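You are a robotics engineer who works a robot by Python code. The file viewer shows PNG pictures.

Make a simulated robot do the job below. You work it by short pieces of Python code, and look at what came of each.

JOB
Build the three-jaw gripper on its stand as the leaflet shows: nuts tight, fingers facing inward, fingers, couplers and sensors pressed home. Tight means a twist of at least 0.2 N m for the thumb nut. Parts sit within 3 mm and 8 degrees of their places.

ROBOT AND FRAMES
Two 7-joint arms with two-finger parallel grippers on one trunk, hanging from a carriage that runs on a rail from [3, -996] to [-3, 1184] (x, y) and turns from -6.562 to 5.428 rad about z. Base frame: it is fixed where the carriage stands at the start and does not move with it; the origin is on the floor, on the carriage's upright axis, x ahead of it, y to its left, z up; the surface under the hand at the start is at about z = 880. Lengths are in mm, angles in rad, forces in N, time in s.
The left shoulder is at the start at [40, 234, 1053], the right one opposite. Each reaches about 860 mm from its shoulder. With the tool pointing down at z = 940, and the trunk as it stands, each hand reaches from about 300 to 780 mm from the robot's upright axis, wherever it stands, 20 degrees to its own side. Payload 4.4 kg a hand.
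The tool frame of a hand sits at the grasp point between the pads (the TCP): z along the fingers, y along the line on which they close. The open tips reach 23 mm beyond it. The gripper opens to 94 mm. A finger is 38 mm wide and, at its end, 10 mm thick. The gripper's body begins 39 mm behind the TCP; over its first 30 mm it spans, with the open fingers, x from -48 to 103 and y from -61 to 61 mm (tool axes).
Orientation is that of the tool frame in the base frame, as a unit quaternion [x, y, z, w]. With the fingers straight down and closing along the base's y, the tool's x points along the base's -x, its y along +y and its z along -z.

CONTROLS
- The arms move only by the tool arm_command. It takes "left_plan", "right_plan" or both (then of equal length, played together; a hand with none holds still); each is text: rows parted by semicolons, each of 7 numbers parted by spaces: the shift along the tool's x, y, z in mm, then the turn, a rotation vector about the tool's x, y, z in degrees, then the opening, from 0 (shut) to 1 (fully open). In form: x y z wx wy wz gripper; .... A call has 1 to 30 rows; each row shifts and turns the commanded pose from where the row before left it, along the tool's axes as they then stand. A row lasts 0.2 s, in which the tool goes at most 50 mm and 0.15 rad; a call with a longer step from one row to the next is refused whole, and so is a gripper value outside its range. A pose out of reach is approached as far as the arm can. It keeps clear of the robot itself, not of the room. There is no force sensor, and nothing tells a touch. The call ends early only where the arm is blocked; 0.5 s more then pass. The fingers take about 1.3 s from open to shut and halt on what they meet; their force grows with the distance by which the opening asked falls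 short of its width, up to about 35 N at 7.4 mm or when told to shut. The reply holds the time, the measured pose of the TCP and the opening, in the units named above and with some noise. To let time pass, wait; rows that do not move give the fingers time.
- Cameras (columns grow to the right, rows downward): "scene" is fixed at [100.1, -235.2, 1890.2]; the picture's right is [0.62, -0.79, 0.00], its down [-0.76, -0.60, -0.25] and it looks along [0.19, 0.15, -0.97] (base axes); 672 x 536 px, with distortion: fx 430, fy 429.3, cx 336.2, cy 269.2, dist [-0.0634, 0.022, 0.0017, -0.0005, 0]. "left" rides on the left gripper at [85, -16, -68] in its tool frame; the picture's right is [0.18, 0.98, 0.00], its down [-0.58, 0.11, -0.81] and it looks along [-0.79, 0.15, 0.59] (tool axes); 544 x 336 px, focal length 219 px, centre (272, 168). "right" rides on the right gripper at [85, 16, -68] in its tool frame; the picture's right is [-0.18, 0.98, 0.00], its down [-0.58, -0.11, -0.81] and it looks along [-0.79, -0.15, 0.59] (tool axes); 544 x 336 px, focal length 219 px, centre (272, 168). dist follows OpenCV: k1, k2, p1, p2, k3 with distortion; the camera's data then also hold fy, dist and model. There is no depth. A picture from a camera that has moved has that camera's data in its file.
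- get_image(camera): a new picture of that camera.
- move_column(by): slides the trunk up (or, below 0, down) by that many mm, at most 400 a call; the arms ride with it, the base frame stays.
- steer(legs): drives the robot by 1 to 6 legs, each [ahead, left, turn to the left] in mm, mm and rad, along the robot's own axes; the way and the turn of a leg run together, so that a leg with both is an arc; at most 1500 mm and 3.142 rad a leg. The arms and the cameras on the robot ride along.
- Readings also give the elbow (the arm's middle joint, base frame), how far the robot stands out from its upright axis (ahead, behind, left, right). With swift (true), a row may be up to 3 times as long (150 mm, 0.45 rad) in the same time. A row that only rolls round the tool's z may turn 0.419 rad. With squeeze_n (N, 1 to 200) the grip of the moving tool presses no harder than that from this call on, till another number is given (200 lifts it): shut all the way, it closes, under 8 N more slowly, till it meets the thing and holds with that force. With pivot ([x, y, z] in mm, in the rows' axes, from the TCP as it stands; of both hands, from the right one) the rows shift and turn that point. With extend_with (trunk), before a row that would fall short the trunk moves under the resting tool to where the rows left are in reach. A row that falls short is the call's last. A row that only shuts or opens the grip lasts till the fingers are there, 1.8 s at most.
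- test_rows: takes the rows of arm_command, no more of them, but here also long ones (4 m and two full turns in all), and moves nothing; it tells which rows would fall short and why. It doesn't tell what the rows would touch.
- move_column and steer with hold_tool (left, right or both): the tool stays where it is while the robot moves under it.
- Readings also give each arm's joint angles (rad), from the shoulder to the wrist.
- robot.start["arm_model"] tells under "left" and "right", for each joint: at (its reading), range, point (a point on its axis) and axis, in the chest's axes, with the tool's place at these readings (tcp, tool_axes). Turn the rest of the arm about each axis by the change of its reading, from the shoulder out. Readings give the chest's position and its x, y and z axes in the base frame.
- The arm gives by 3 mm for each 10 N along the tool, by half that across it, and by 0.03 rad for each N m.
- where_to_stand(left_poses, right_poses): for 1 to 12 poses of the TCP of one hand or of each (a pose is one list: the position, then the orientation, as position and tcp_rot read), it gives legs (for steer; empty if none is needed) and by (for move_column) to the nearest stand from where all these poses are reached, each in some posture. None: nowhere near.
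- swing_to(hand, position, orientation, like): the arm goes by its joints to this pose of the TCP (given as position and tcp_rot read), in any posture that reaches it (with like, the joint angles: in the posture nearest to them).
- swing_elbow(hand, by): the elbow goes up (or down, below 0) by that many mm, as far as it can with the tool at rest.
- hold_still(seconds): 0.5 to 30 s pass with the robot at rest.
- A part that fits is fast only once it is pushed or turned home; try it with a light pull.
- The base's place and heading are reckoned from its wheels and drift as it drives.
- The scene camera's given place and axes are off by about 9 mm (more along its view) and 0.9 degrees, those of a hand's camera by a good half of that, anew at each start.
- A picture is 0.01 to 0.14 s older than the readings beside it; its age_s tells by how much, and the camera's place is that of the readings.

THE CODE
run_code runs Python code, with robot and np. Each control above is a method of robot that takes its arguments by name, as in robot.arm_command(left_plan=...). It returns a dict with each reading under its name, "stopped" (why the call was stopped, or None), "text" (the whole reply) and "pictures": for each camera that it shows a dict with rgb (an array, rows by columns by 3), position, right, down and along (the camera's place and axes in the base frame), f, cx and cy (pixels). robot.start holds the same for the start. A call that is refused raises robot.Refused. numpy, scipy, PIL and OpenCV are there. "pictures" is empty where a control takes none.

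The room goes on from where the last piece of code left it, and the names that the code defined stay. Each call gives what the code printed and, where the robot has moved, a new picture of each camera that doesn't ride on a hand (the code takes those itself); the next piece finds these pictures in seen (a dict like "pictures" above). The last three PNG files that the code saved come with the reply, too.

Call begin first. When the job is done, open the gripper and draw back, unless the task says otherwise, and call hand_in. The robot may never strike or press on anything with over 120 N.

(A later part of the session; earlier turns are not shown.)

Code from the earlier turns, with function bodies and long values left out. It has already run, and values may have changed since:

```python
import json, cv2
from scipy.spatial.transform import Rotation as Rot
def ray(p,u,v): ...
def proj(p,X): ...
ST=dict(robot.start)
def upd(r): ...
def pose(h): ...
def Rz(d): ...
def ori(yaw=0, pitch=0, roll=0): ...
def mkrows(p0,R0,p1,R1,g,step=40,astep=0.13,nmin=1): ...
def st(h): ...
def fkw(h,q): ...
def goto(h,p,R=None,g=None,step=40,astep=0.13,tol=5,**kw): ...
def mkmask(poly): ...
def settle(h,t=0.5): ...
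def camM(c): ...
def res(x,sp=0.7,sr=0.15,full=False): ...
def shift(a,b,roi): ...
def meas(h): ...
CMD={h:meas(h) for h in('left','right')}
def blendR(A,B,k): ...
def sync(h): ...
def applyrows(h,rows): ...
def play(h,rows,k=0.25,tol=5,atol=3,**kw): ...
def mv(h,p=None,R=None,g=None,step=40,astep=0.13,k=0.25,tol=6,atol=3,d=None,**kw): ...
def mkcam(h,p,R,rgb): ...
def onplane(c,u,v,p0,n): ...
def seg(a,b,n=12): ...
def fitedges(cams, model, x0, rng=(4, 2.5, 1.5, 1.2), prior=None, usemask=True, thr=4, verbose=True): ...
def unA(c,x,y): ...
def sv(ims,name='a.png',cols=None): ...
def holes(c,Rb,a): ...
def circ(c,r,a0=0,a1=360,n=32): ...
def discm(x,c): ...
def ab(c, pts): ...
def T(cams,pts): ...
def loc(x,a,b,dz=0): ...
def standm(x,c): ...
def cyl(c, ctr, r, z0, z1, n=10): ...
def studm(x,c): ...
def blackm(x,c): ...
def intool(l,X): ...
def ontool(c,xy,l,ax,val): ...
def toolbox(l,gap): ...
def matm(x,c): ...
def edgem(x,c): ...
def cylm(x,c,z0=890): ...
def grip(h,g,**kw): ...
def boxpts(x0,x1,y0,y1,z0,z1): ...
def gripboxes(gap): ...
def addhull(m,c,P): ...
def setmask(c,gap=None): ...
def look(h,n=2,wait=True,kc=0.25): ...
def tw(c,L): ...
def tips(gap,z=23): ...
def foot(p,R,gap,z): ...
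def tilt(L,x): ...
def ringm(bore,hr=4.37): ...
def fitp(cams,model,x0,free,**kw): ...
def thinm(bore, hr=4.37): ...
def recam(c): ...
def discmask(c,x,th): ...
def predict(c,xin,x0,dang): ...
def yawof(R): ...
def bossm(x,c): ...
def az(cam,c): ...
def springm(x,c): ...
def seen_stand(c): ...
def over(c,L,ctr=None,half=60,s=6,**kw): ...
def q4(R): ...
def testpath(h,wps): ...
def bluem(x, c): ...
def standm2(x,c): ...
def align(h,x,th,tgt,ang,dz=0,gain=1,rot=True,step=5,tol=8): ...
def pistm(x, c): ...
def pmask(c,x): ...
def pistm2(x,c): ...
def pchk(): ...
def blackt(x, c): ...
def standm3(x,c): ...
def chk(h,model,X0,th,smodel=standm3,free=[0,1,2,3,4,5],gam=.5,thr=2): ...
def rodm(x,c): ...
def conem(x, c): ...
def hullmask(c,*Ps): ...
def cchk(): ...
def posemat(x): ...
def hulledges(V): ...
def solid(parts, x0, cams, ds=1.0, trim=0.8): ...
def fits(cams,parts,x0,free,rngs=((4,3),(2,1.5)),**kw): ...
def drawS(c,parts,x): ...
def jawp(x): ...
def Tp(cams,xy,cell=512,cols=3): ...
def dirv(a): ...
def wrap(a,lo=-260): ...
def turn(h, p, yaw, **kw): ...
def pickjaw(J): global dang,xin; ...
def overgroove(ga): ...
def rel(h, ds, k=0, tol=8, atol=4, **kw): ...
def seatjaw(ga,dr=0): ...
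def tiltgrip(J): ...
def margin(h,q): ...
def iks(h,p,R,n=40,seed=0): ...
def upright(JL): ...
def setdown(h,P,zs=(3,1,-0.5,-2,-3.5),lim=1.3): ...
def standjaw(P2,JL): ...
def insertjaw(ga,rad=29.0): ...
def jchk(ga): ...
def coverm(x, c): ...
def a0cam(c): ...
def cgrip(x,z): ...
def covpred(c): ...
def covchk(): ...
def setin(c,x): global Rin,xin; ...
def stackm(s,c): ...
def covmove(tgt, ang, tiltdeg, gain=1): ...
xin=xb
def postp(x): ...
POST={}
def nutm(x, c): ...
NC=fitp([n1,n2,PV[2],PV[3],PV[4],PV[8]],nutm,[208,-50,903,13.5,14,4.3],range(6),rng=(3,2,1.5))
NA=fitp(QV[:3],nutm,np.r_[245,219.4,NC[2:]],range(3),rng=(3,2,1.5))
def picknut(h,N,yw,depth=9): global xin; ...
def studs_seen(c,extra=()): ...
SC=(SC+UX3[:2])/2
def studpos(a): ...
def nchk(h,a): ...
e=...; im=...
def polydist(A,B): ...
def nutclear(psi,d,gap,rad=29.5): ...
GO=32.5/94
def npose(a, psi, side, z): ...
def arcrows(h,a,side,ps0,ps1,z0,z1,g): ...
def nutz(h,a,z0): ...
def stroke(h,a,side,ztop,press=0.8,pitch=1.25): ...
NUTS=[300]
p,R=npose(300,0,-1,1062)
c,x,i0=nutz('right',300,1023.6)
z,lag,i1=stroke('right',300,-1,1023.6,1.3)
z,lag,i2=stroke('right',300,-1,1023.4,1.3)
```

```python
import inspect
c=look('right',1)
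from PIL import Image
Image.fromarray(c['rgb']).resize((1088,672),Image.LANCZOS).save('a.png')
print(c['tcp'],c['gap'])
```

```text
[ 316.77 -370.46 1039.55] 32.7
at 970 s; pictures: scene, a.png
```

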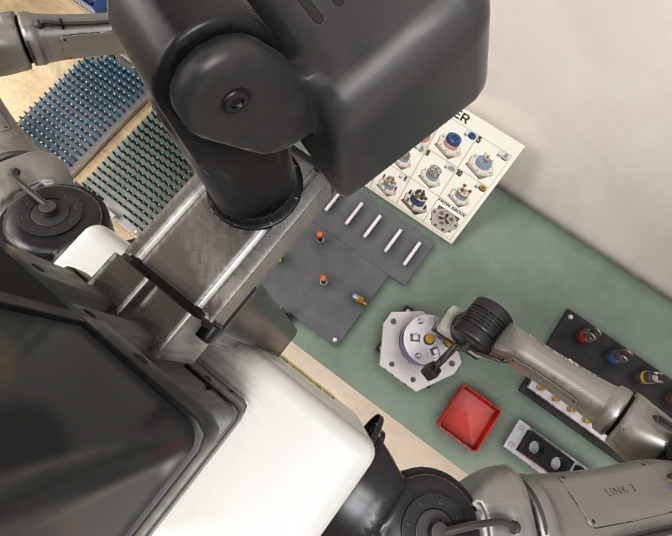

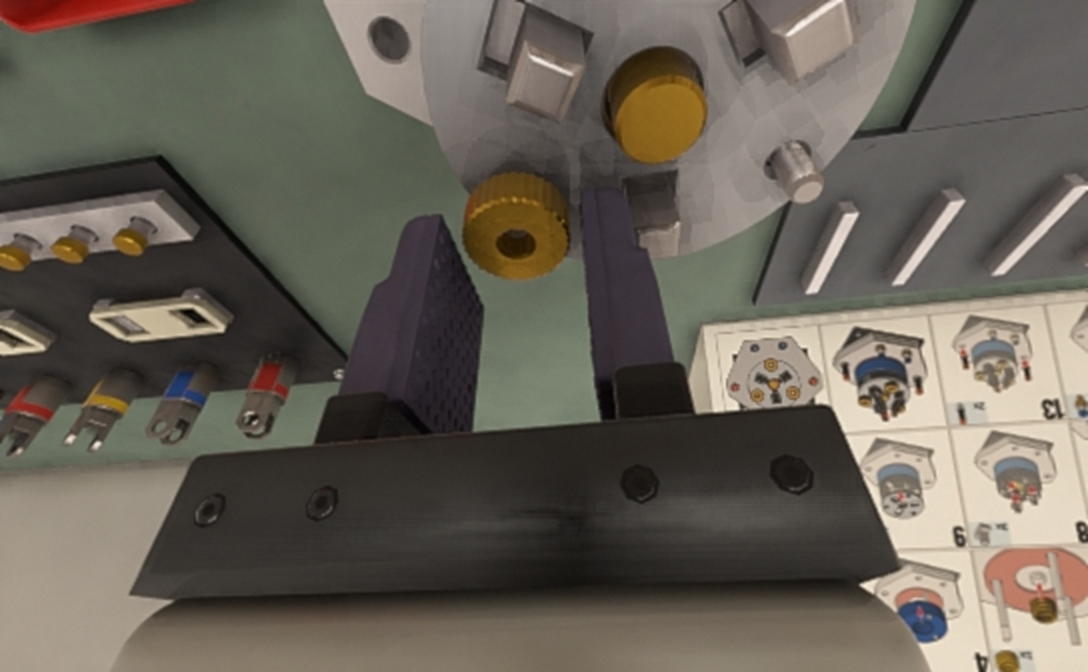

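```python
zt=1023.06; ims=[]
for i in range(4):
    z,lag,im=stroke('right',300,-1,zt); ims.append(im); zt=z
    if lag>0.8: break
sv(ims,cols=2)
```

```text
lag -0.15 res [ 0.09 -0.08  1.56] gap 26.0 nut top 1022.21
lag -0.30 res [-1.05  0.37  1.26] gap 25.8 nut top 1021.80
lag -0.46 res [-0.85 -0.19  1.55] gap 25.8 nut top 1021.85
lag -0.30 res [-0.52  0.4   2.99] gap 25.4 nut top 1021.17
at 1011 s; pictures: scene, a.png
```

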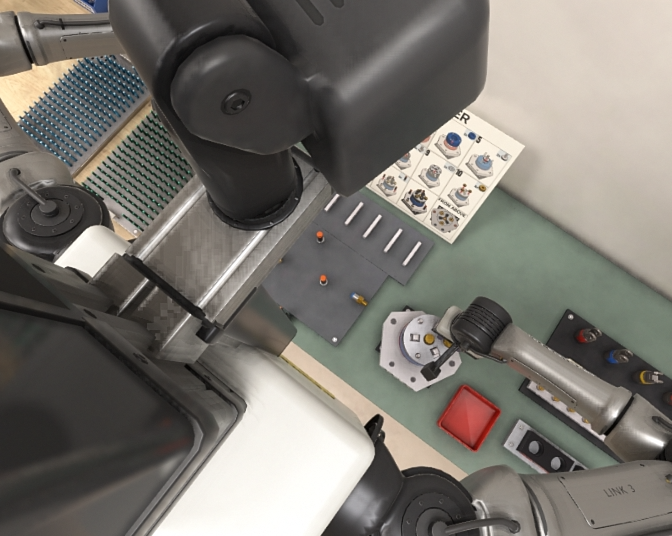

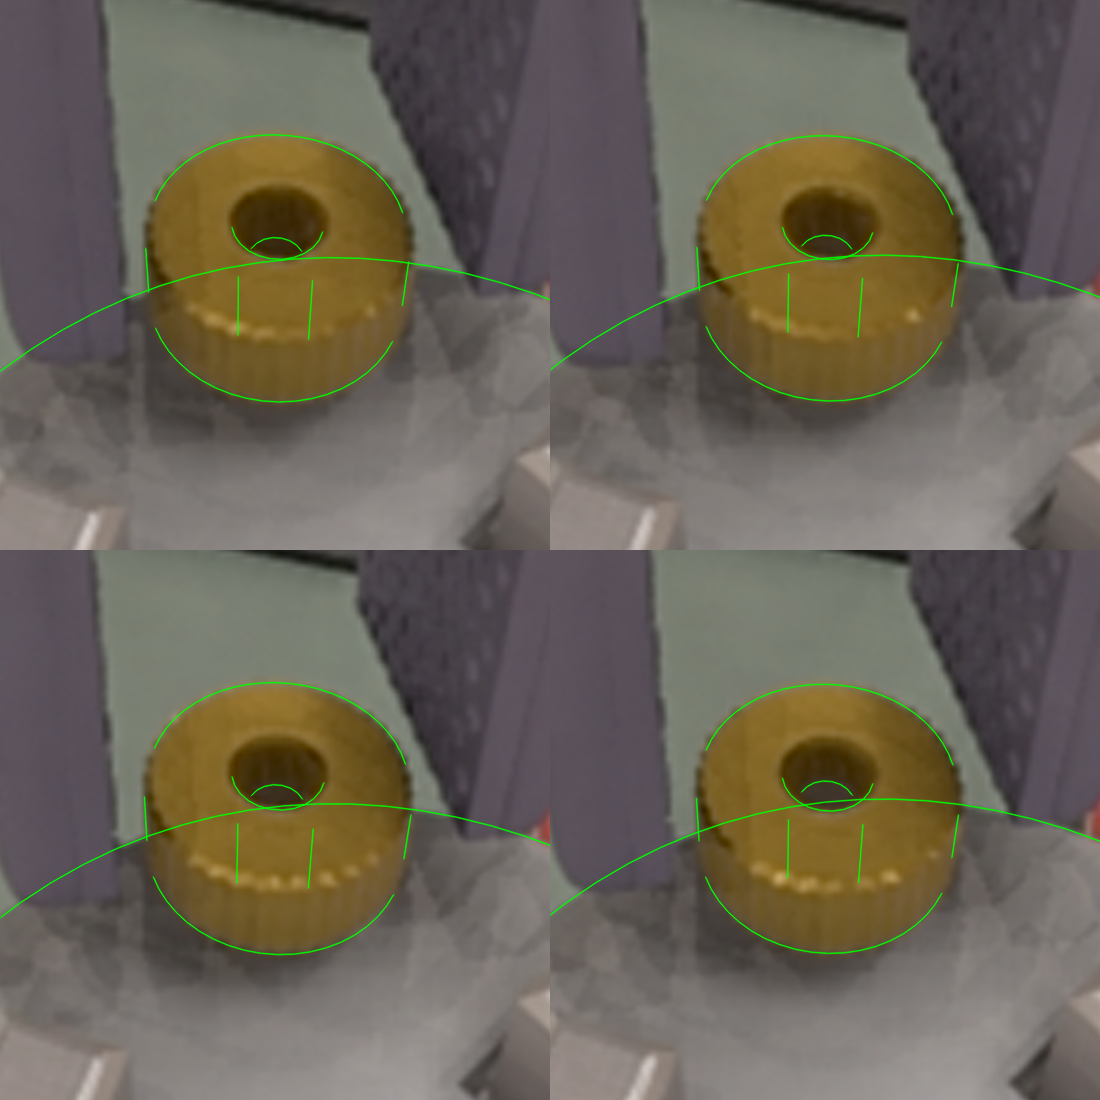

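```python
ims=[]
for i in range(4):
    z,lag,im=stroke('right',300,-1,zt,press=0.3); ims.append(im); zt=z
    if lag>0.8: break
sv(ims,cols=2)
```

```text
lag -0.56 res [-0.24 -0.35  2.6 ] gap 25.2 nut top 1020.29
lag -0.30 res [-0.91 -1.44  2.9 ] gap 25.4 nut top 1019.47
lag -0.40 res [-0.52 -0.1   1.31] gap 25.7 nut top 1019.49
lag -0.30 res [-1.38 -0.2   2.92] gap 26.0 nut top 1018.90
at 1053 s; pictures: scene, a.png
```

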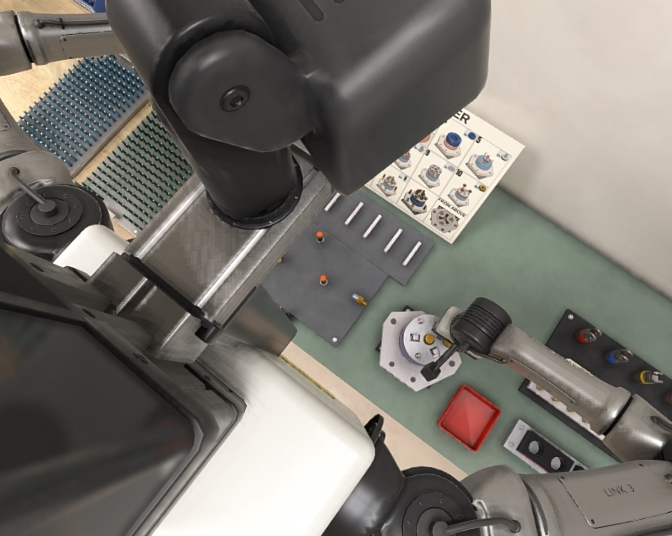

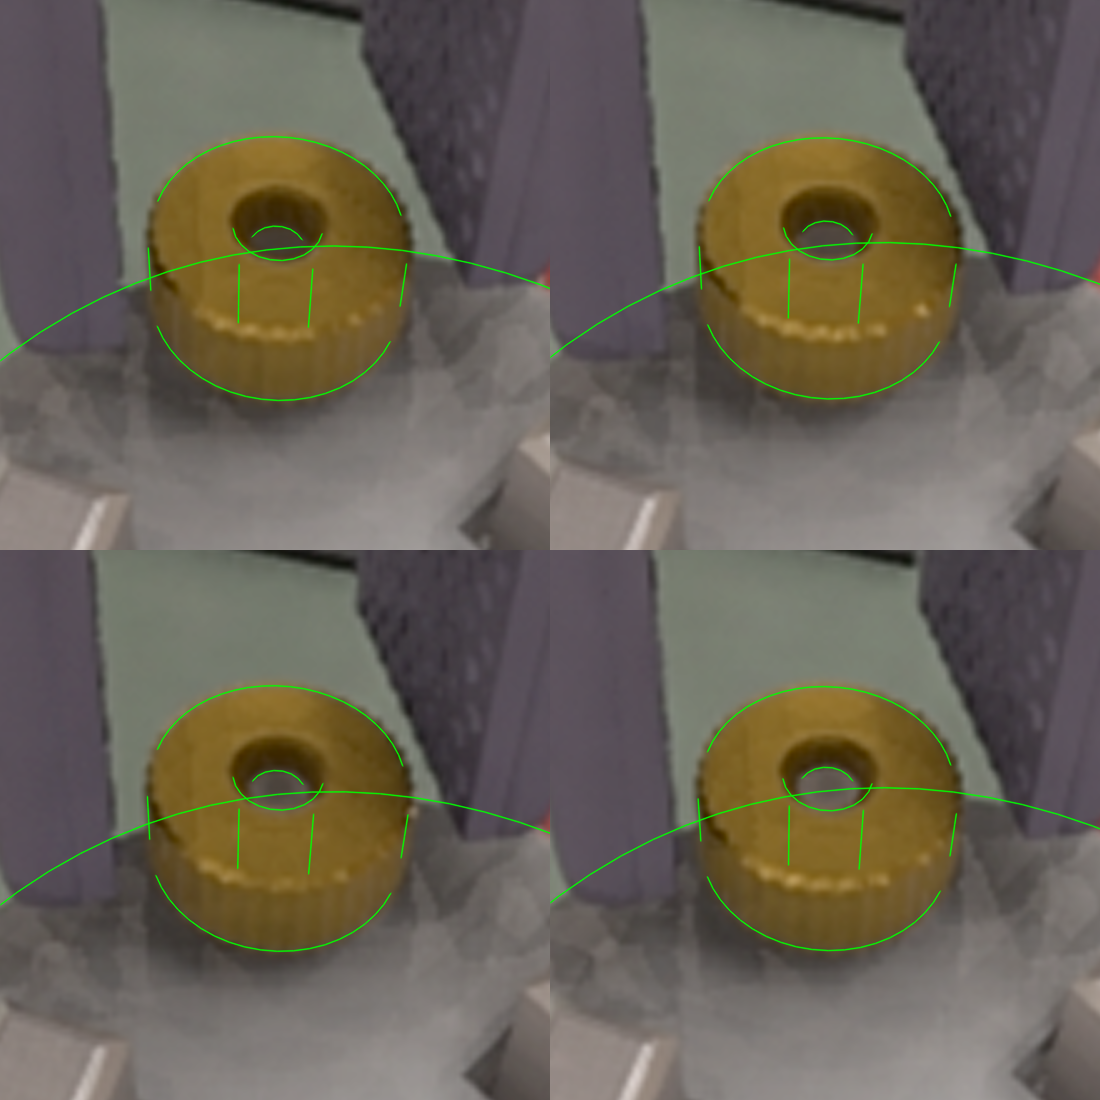

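```python
ims=[]
for i in range(2):
    z,lag,im=stroke('right',300,-1,max(zt,1018.8),press=0.0); ims.append(im); zt=z
    if lag>0.5: break
sv(ims,cols=2)
```

```text
lag -0.40 res [-0.52  1.23  1.42] gap 26.0 nut top 1018.91
lag -0.20 res [-1.08 -0.7   2.67] gap 25.6 nut top 1018.62
at 1074 s; pictures: scene, a.png
```

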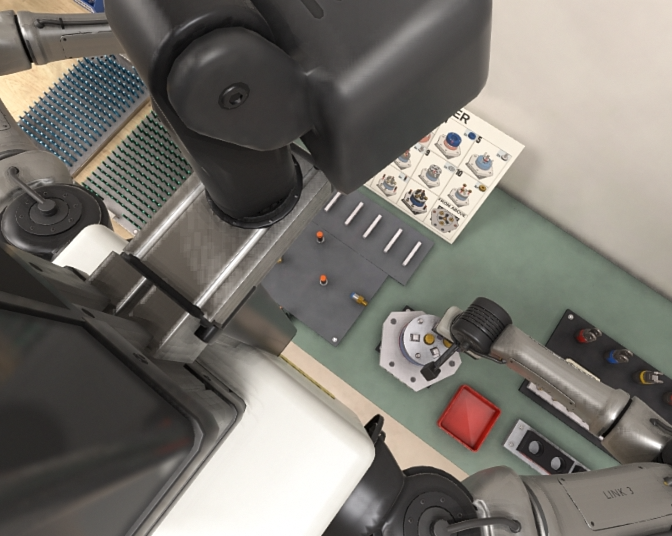

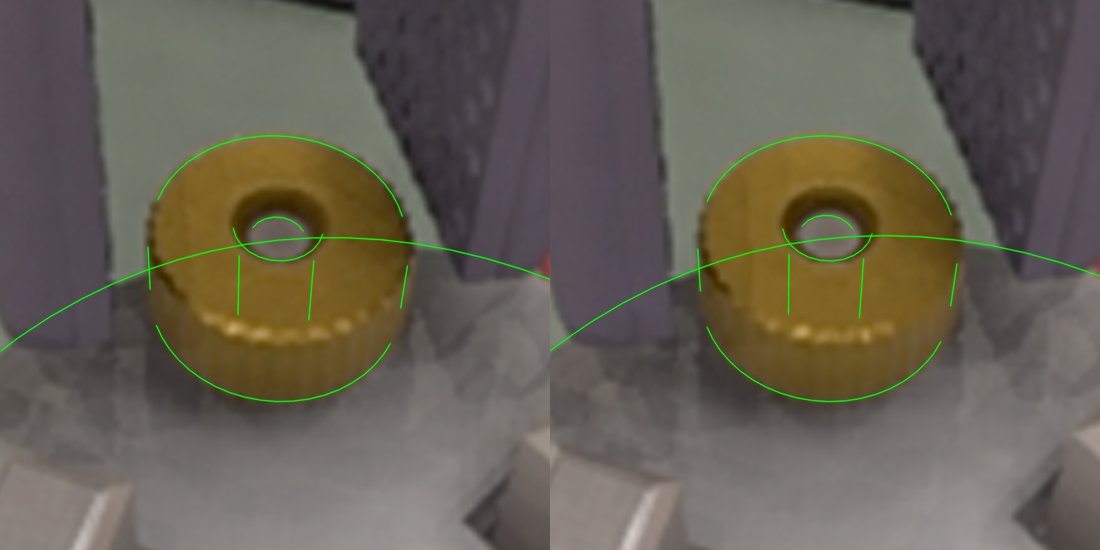

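```python
ims=[]
for i in range(3):
    z,lag,im=stroke('right',300,-1,max(zt,1018.5),press=0.0); ims.append(im); zt=z
    if lag>0.5: break
sv(ims,cols=len(ims))
```

```text
lag -0.05 res [-0.05  1.33  4.21] gap 25.8 nut top 1018.48
lag 0.21 res [-0.96  0.84  3.13] gap 25.4 nut top 1018.12
lag -0.15 res [-0.63  0.65  3.85] gap 25.0 nut top 1018.11
at 1104 s; pictures: scene, a.png
```

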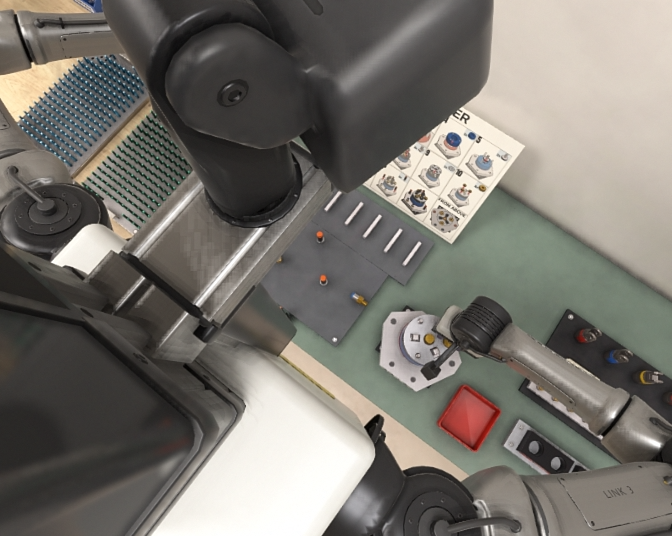

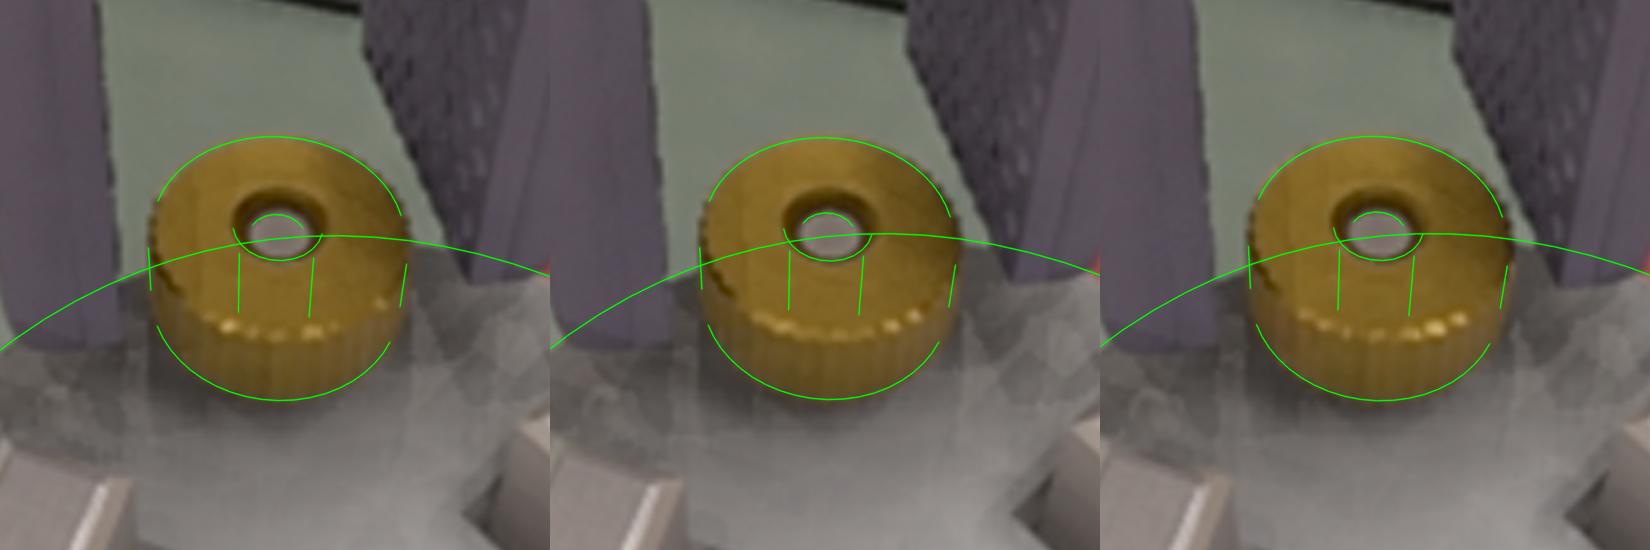

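```python
r=robot.get_image(camera='right'); print(r['text'])
def avg(h,n=8):
    P=[];W=[]
    for i in range(n):
        r=robot.get_image(camera=h); 
        st(r) if False else None
        P.append(r[h+'_position'] if h+'_position' in r else None)
    return r
print([k for k in r.keys()])
```

```text
taken
['stopped', 'text', 'taken', 'pictures']
at 1104 s; pictures: none, as the robot has not moved
```

```python
r=upd(robot.hold_still(seconds=0.5)); print(r['text'])
def avg(h,n=6):
    W=[];P=[];J=[]
    for i in range(n):
        upd(robot.hold_still(seconds=0.5)); p,R=pose(h); pf,Rf,_=fkw(h,ST[h+'_joint angles'])
        W.append(np.r_[np.degrees(Rot.from_matrix(R@CMD[h][1].T).as_rotvec()),np.degrees(Rot.from_matrix(Rf@CMD[h][1].T).as_rotvec())]); P.append(p-CMD[h][0]); J.append(ST[h+'_joint angles'])
    W=np.array(W);P=np.array(P)
    return W.mean(0),W.std(0),P.mean(0),np.mean(J,0)
print(avg('right'))
```

```text
time: 1104.5
left_position: [400.0, 330.0, 1150.4]
left_tcp_rot: [0.001, 1.0, -0.001, -0.001]
left_finger_gap: 75.5
left_joint angles: [1.162, 1.433, -1.534, 1.941, 1.381, -1.251, 0.546]
left_elbow: [120.3, 460.5, 1419.9]
right_position: [317.8, -369.3, 1038.4]
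right_tcp_rot: [-0.017, 1.0, 0.001, 0.001]
right_finger_gap: 31.9
right_joint angles: [1.185, 0.925, -1.998, 2.199, -2.243, 1.161, -1.714]
right_elbow: [260.9, -654.6, 1346.8]
trunk travel left (down, up): [-587.0, 183.0]
robot x, y, heading: [3.8, -138.8, -0.011]
stands out: [448.0, 94.0, 669.0, 592.0]
chest position: [1.3, -137.0, 1453.8]
chest axes: [[1.0, -0.0093, 0.0], [0.0093, 1.0, 0.0], [0.0, 0.0, 1.0]]
(array([ 0.12, -0.1 , -0.25, -0.04, -0.1 , -0.17]), array([0., 0., 0., 0., 0., 0.]), array([0.43, 0.9 , 4.39]), array([ 1.19,  0.92, -2.  ,  2.2 , -2.24,  1.16, -1.71]))
at 1108 s; pictures: scene
```

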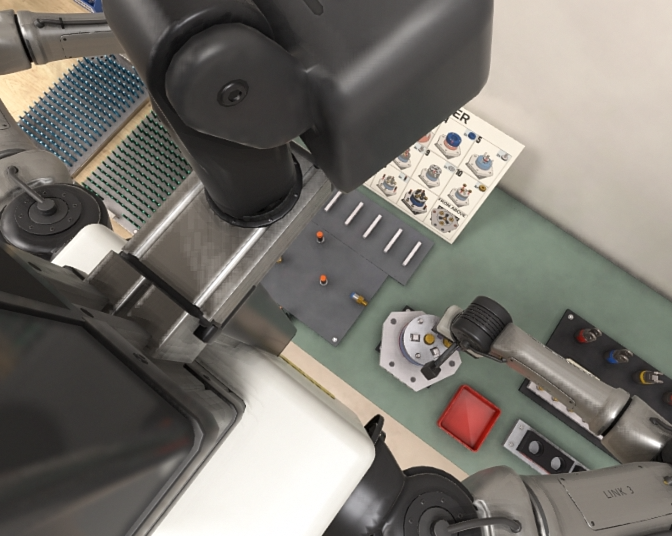

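```python
c=look('right',2); a=np.array(Image.fromarray(c['rgb'][40:200,170:380]).resize((840,640),Image.LANCZOS)); print(c['tcp'],CMD['right'][0])
for i in range(3):
    print(mv('right',d=[0,0,3],k=0,tol=9),CMD['right'][0])
c=look('right',2); b=np.array(Image.fromarray(c['rgb'][40:200,170:380]).resize((840,640),Image.LANCZOS)); print(c['tcp'],CMD['right'][0])
sv([a,b])
```

```text
[ 317.6  -369.77 1038.7 ] [ 317.27 -370.3  1033.99]
[-0.69  0.15  3.82] [ 317.27 -370.3  1036.99]
[-0.39  1.68  3.65] [ 317.27 -370.3  1039.99]
[0.26 0.83 4.12] [ 317.27 -370.3  1042.99]
[ 317.32 -369.74 1047.08] [ 317.27 -370.3  1042.99]
at 1110 s; pictures: scene, a.png
```

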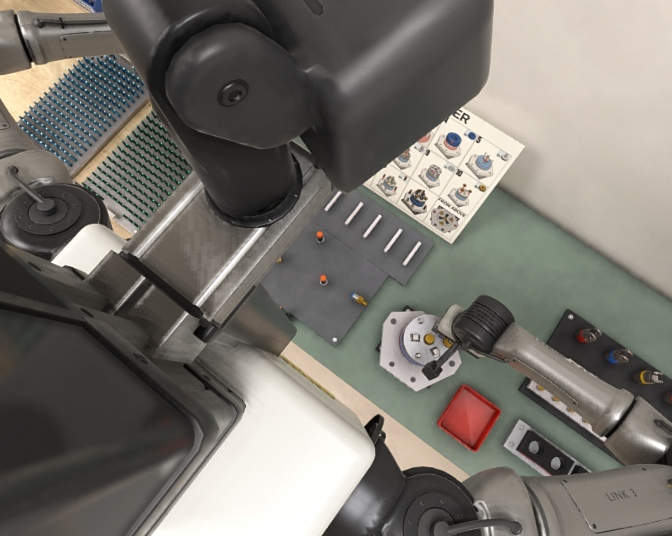

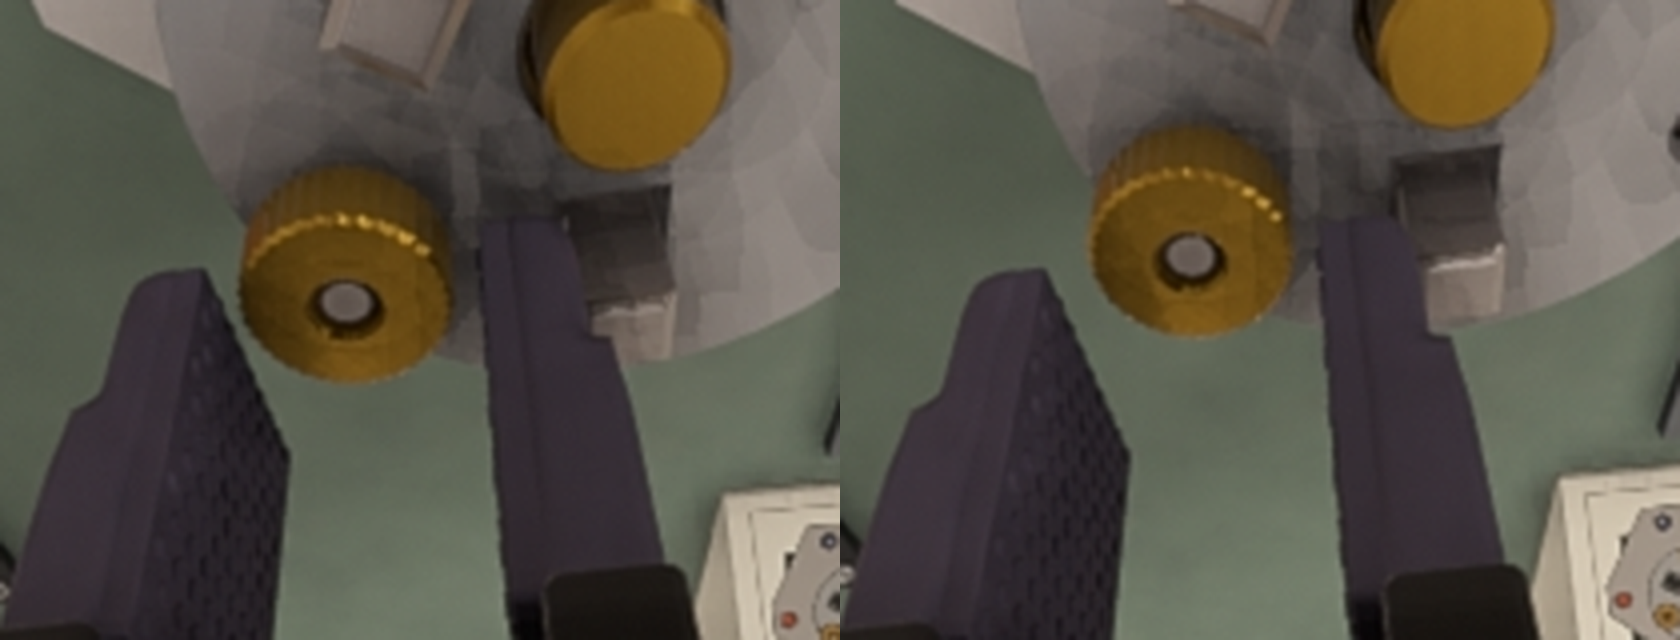

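```python
CMD['right']=(CMD['right'][0]+[0,0.6,3.9],CMD['right'][1])
def lagz(h):
    p,R=pose(h); pf,Rf,_=fkw(h,ST[h+'_joint angles'])
    return np.array([np.degrees(Rot.from_matrix(Q@CMD[h][1].T).as_rotvec()[2]) for Q in (R,Rf)])
def stroke(h,a,side,ztop,press=0.4,pitch=1.25,depth=9,p0=62,p1=-62,pics=False):
    z=ztop-depth+23
    e=mv(h,*npose(a,p0,side,z),k=0,g=GO); CMD[h]=(CMD[h][0]+0.4*e,CMD[h][1]); grip(h,0,squeeze_n=200)
    play(h,arcrows(h,a,side,p0,p1,z-press,z-press-pitch*(p0-p1)/360,0),k=0,tol=8,atol=5)
    l1=lagz(h); pm,Rm=meas(h); res=pm-CMD[h][0]; gap=ST[h+'_finger_gap']
    grip(h,GO); l2=lagz(h); z1=CMD[h][0][2]
    play(h,arcrows(h,a,side,p1,0,z1,z,GO),k=0.25,tol=8); c,x,im=nutz(h,a,ztop)
    play(h,arcrows(h,a,side,0,p0,z,z,GO),k=0.25,tol=8)
    print('lag held',l1,'free',l2,'res',res,'z %.1f'%pm[2],'gap',gap,'nut top %.2f'%x[2]); return x[2],l1.mean(),im
ims=[]
for i in range(2):
    z,lag,im=stroke('right',300,-1,1018.2,press=0.0); ims.append(im)
sv(ims)
```

```text
lag held [-0.3  -0.33] free [-0.3  -0.39] res [-0.93 -0.32 -0.37] z 1031.4 gap 25.6 nut top 1018.42
lag held [-0.4  -0.45] free [-0.46 -0.43] res [-0.64  1.11  0.67] z 1032.4 gap 25.5 nut top 1018.78
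at 1131 s; pictures: scene, a.png
```

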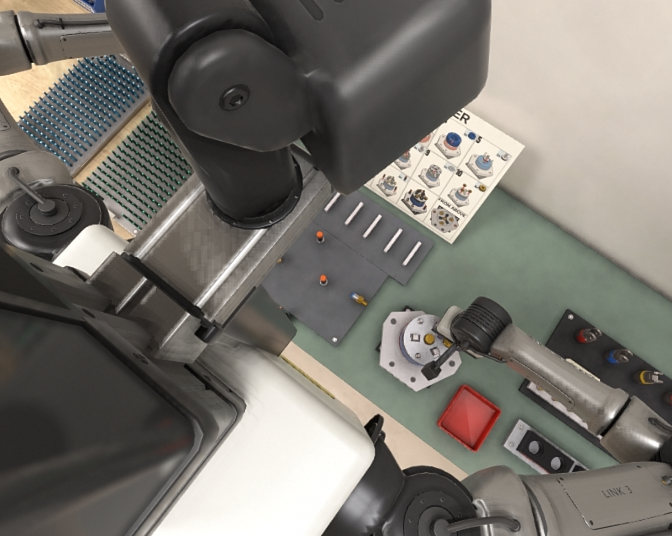

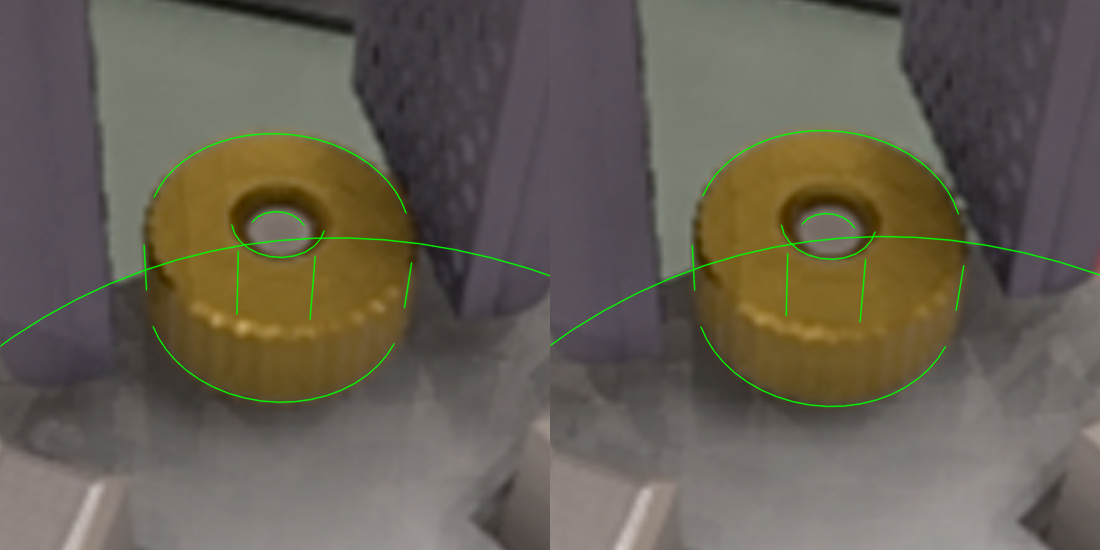

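```python
import cv2
def knurl(c,x,a0,a1,n=480,m=40):
    # unwrap the knurl's side and the rim in world angle
    A=np.radians(np.linspace(a0,a1,n)); rows=[]
    for r,z in [(rr,x[2]) for rr in np.linspace(9,13.2,m//2)]+[(13.2,zz) for zz in np.linspace(x[2],x[2]-11,m)]:
        rows.append(proj(c,np.c_[x[0]+r*np.cos(A),x[1]+r*np.sin(A),np.full(n,z)]))
    U=np.array(rows,np.float32)
    return cv2.remap(c['rgb'],U[...,0],U[...,1],cv2.INTER_CUBIC)
h='right';a=300;side=-1; z=1018.4-9+23
play(h,arcrows(h,a,side,62,20,z,z,GO),k=0.2)
grip(h,0,squeeze_n=200); K=[];CS=[]
ps=20
for i in range(9):
    if i: play(h,arcrows(h,a,side,ps,ps-3,z,z,0),k=0,tol=8); ps-=3
    l=lagz(h); c=look(h,3); x=fitp([c],nutm,np.r_[studpos(a)[:2],1018.4,NC[3:]],[0,1],rng=(3,2,1.5),verbose=False)
    CS.append((c,x)); print(ps,l,lagz(h),x[:2])
a0=az(CS[4][0],CS[4][1])
def enh(k):
    g=k.astype(float).sum(2); g=g-cv2.GaussianBlur(g,(0,0),sigmaX=25,sigmaY=.1); return np.repeat(np.clip(128+g*5,0,255).astype(np.uint8)[...,None],3,2)
sv([np.hstack([knurl(c,x,a0-60,a0+60),enh(knurl(c,x,a0-60,a0+60))]) for c,x in CS],cols=1)
```

```text
20 [-0.35 -0.31] [-0.35 -0.31] [ 307.6  -370.61]
17 [0.96 1.09] [0.6  0.67] [ 306.88 -369.61]
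14 [0.88 0.8 ] [0.52 0.47] [ 307.09 -370.47]
11 [0.49 0.54] [0.23 0.33] [ 306.63 -370.51]
8 [0.87 0.87] [0.21 0.34] [ 307.   -370.53]
5 [0.44 0.42] [0.13 0.2 ] [ 306.97 -370.78]
2 [0.57 0.44] [0.31 0.21] [ 307.29 -370.06]
-1 [0.64 0.63] [0.29 0.25] [ 307.43 -370.44]
-4 [0.36 0.26] [0.36 0.24] [ 307.03 -370.26]
at 1142 s; pictures: scene, a.png
```

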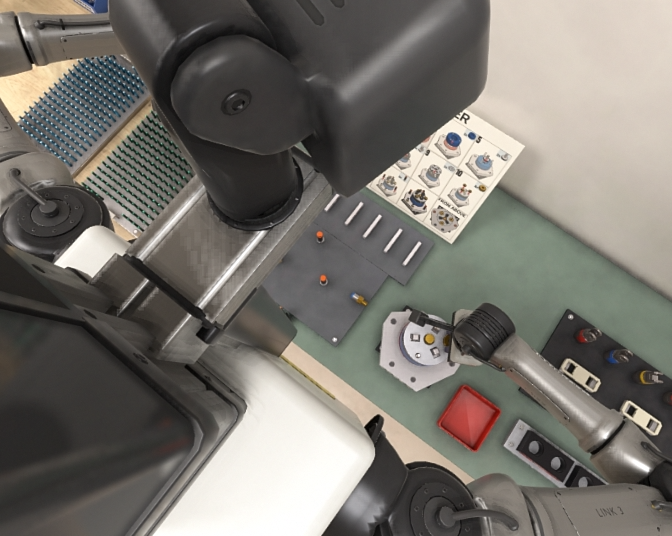

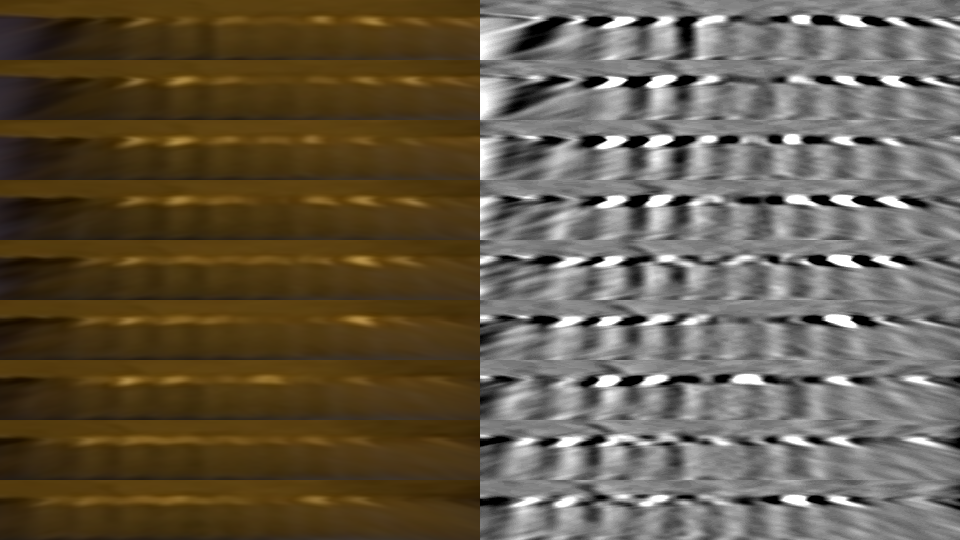

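```python
grip('right',GO); print(mv('right',d=[0,0,25],k=0.5,step=10)); print(NUTS)
if 300 not in NUTS: NUTS.append(300)
mv('right',[330,-400,1110],k=0.5)
turn('right',[400,-480,1130],-60)
sync('left')
for yw in (0,45,90,135,180): 
    print(yw); testpath('left',[([250,150,1100],ori(yw/2)),([145,57,1000],ori(yw)),([145,57,911],ori(yw))])
```

```text
[ 1.11 -0.61 -1.2 ]
[300]
0
45
90
135
180
at 1146 s; pictures: scene
```

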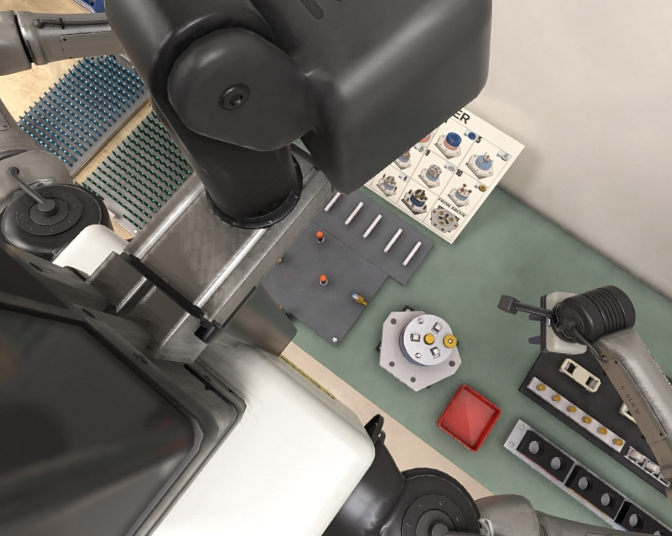

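```python
for yw in (0,45,90,135): 
    print(yw,testpath('left',[([250,150,1100],ori(yw/2)),([145,57,1000],ori(yw)),([145,57,911],ori(yw))]))
for yw,a in ((0,60),(55,180),(30,180)):
    S=studpos(a)
    print(yw,a,testpath('left',[([300,0,1100],ori(yw/2)),([S[0],S[1],1100],ori(yw)),([S[0],S[1],1035],ori(yw))]))
for yw in (0,-45,-90,-135): 
    print('right',yw,testpath('right',[([300,-100,1130],ori(yw)),([145,57,1000],ori(yw)),([145,57,911],ori(yw))]))
for ps in range(-90,91,15): print(ps,round(nutclear(ps,0,26),1),round(nutclear(ps,0,32.5),1),round(nutclear(ps,10,32.5),1))
```

```text
0 every row is in reach
45 every row is in reach
90 every row is in reach
135 every row is in reach
0 60 every row is in reach
55 180 every row is in reach
30 180 every row is in reach
right 0 every row is in reach
right -45 every row is in reach
right -90 every row is in reach
right -135 every row is in reach
-90 0.2 -1 -1
-75 2.4 -1 -1
-60 2.6 -1 3.3
-45 1.9 0.6 3.1
-30 4.1 0.8 2.3
-15 0.2 -1 4.6
0 1.6 -1 9.2
15 0.2 -1 4.6
30 4.1 0.8 2.3
45 1.9 0.6 3.1
60 2.6 -1 3.3
75 2.4 -1 -1
90 0.2 -1 -1
at 1146 s; pictures: scene
```

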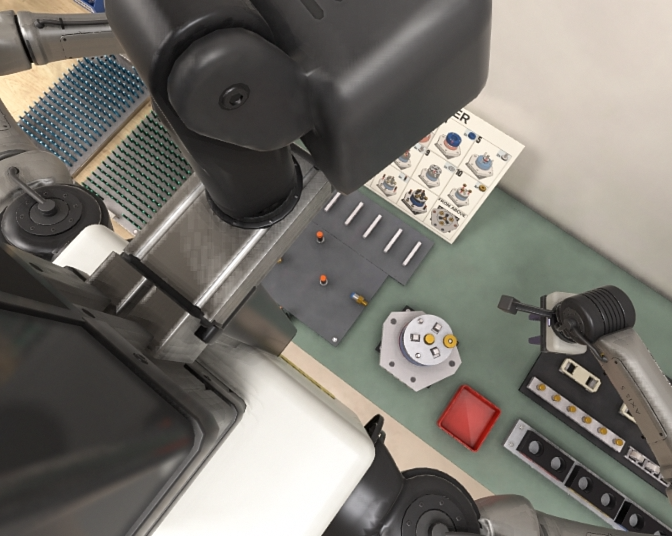

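```python
print(NA,NC)
mv('left',[300,240,1080],ori(30),g=0.4)
mv('left',[NA[0],NA[1],1000],ori(30)); c1=look('left')
mv('left',[NA[0]+20,NA[1]+10,975],ori(30)); c2=look('left')
x=fitp([c1,c2],nutm,np.r_[NA[:3],NC[3:]],[0,1],rng=(5,3,2))
sv([over(c,nutm(x,c),half=50,s=6) for c in (c1,c2)])
Image.fromarray(c2['rgb']).resize((1088,672),Image.LANCZOS).save('b.png'); print(ST['left_elbow'])
```

```text
[245.77 219.9  906.02  13.37  10.85   4.62] [207.62 -50.08 905.12  13.37  10.85   4.62]
fit [245.56 219.79 906.02  13.37  10.85   4.62]
[141.0, 446.5, 1350.8]
at 1151 s; pictures: scene, a.png, b.png
```

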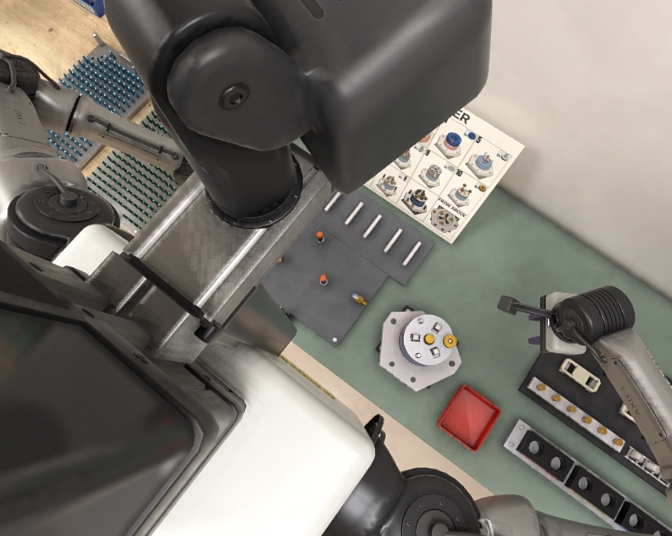

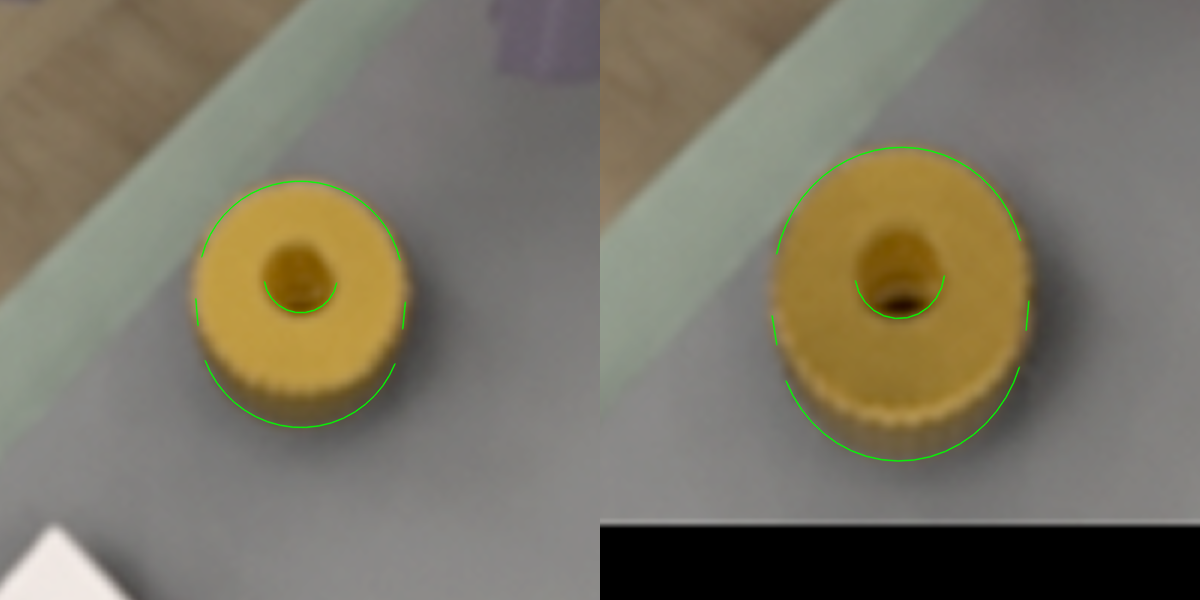

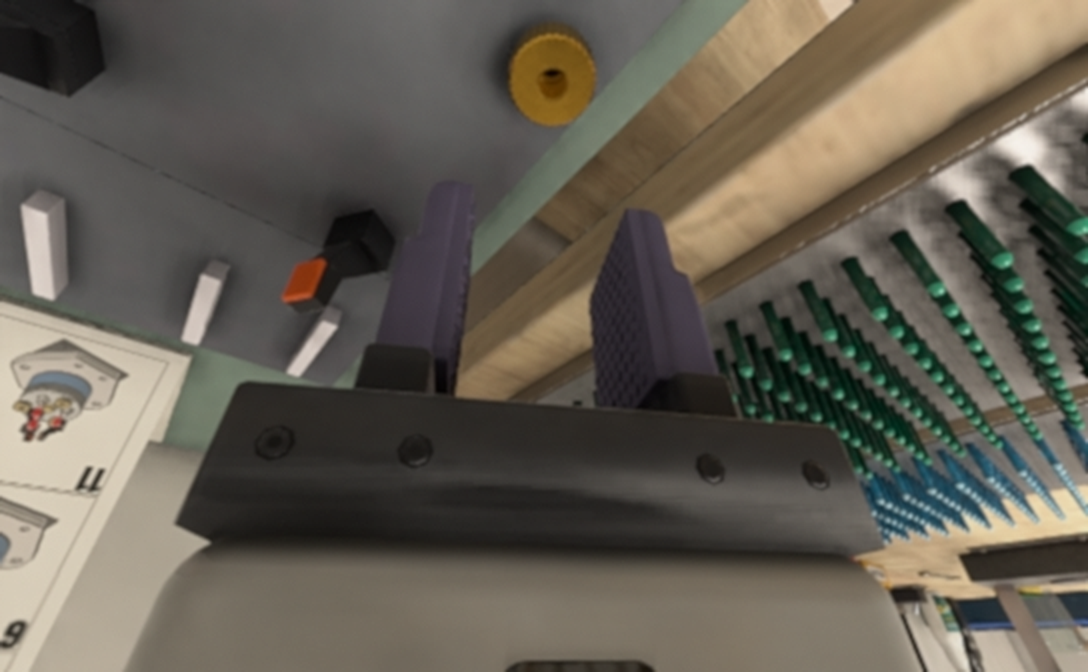

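```python
def atz(c,u,v,z):
    o,d=ray(c,u,v); return o+d*(z-o[2])/d[2]
for nm,(u,v) in dict(pinbase=(1022,175),pintip=(1075,235),pin2tip=(998,262),pin2base=(958,207),edge1=(855,0),edge2=(500,320),edge3=(1088,55),edge4=(700,295)).items():
    print(nm,[atz(c2,u/2,v/2,z).round(0) for z in (880,910,940,970)])
sv([np.array(Image.fromarray(c['rgb']).resize((1088,672),Image.LANCZOS)) for c in (c1,c2)],cols=1)
```

```text
pinbase [array([150., 408., 880.]), array([159., 367., 910.]), array([167., 325., 940.]), array([176., 284., 970.])]
pintip [array([139., 473., 880.]), array([150., 420., 910.]), array([160., 367., 940.]), array([171., 314., 970.])]
pin2tip [array([168., 467., 880.]), array([173., 415., 910.]), array([179., 363., 940.]), array([185., 311., 970.])]
pin2base [array([172., 408., 880.]), array([177., 366., 910.]), array([182., 325., 940.]), array([187., 284., 970.])]
edge1 [array([172., 284., 880.]), array([177., 265., 910.]), array([182., 246., 940.]), array([187., 226., 970.])]
edge2 [array([379., 295., 880.]), array([347., 274., 910.]), array([315., 253., 940.]), array([283., 231., 970.])]
edge3 [array([126., 363., 880.]), array([139., 330., 910.]), array([152., 296., 940.]), array([165., 263., 970.])]
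edge4 [array([285., 370., 880.]), array([270., 335., 910.]), array([255., 300., 940.]), array([239., 266., 970.])]
at 1151 s; pictures: a.png
```

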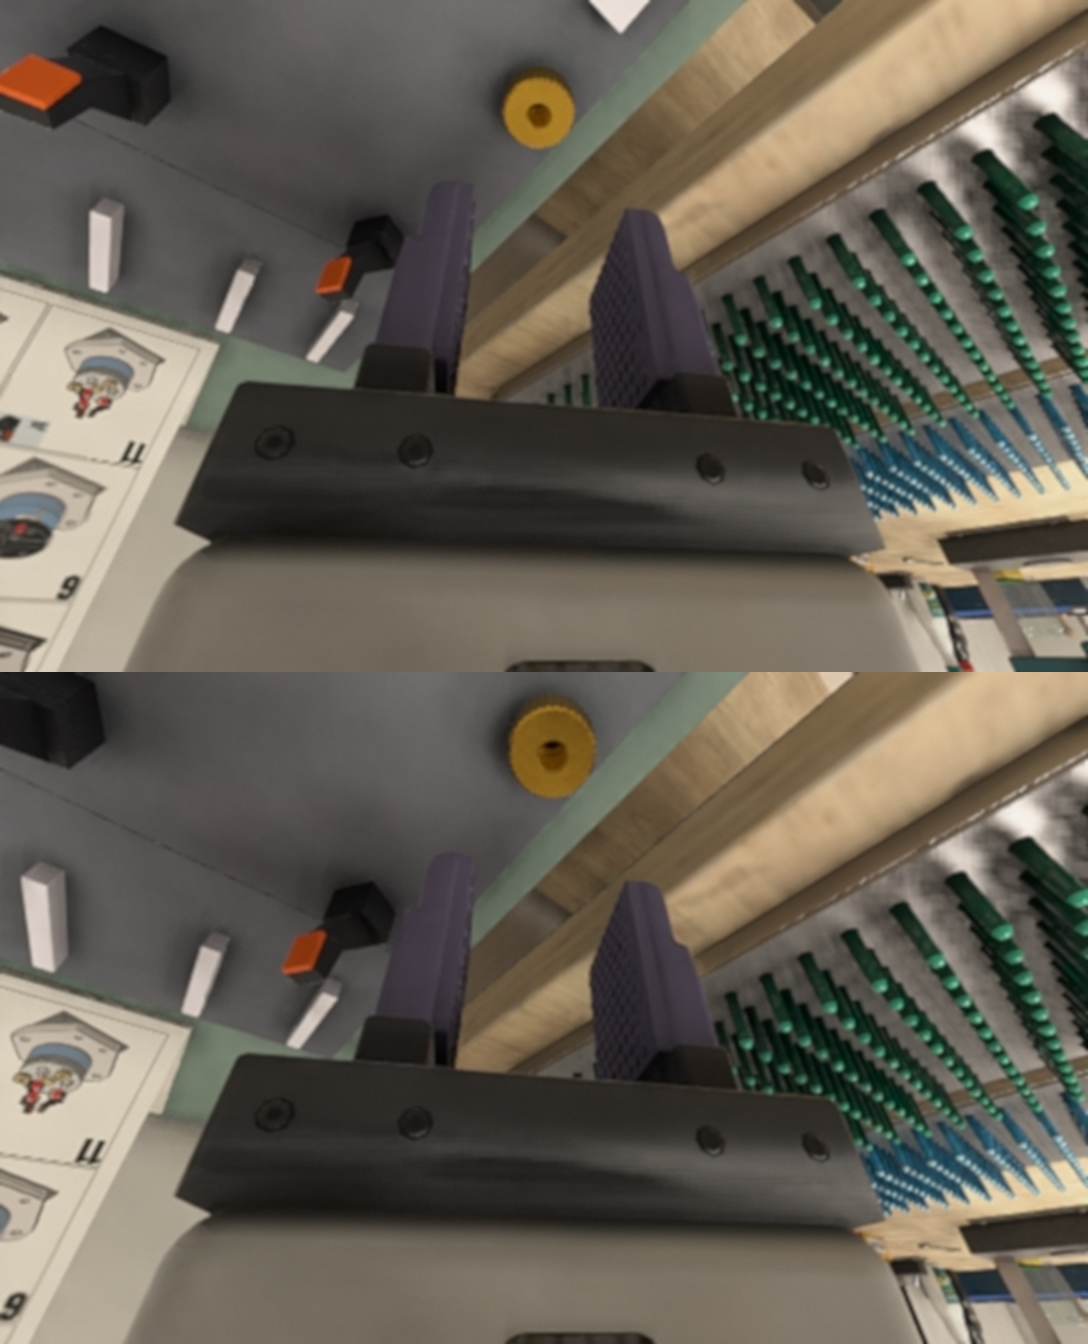

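```python
NA=x.copy()
im1=picknut('left',NA,30,depth=7.5); xinL=xin.copy()
mv('left',[260,200,1085]); print(ST['left_elbow'])
mv('left',[300,-100,1090]); print(ST['left_elbow'])
sv([im1])
```

```text
[-0.45 -0.49]
[-0.44 -1.03]
25.3
[-0.05  0.15 14.52] 25.3
[119.9, 459.5, 1386.7]
[329.3, 223.8, 1244.9]
at 1161 s; pictures: scene, a.png
```

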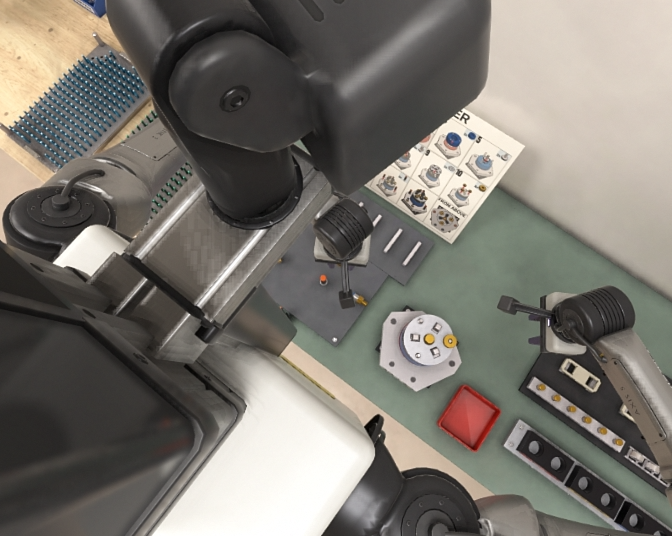

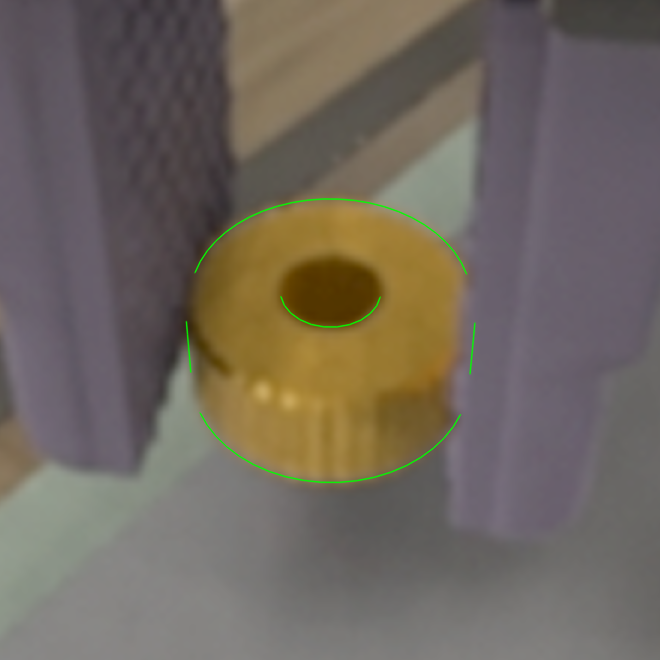

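```python
turn('right',[420,-600,1160],-20)
S=studpos(60); print(S)
mv('left',[S[0],S[1],1085]); print(ST['left_elbow'])
mv('left',[S[0],S[1],1016.8+16.5+xin[2]+8],step=15)
c,x,e,im=nchk('left',60); sv([im]); Image.fromarray(c['rgb']).resize((1088,672),Image.LANCZOS).save('b.png')
```

```text
[ 307.   -299.71    0.  ]
[341.0, 18.3, 1232.7]
nut [ 306.   -301.33 1040.48] in [-0.37  0.24 14.52] err [-1.35 -2.22] stand [ 286.95 -334.73] res [-0.99 -1.44 -0.38] 25.3
at 1166 s; pictures: scene, a.png, b.png
```

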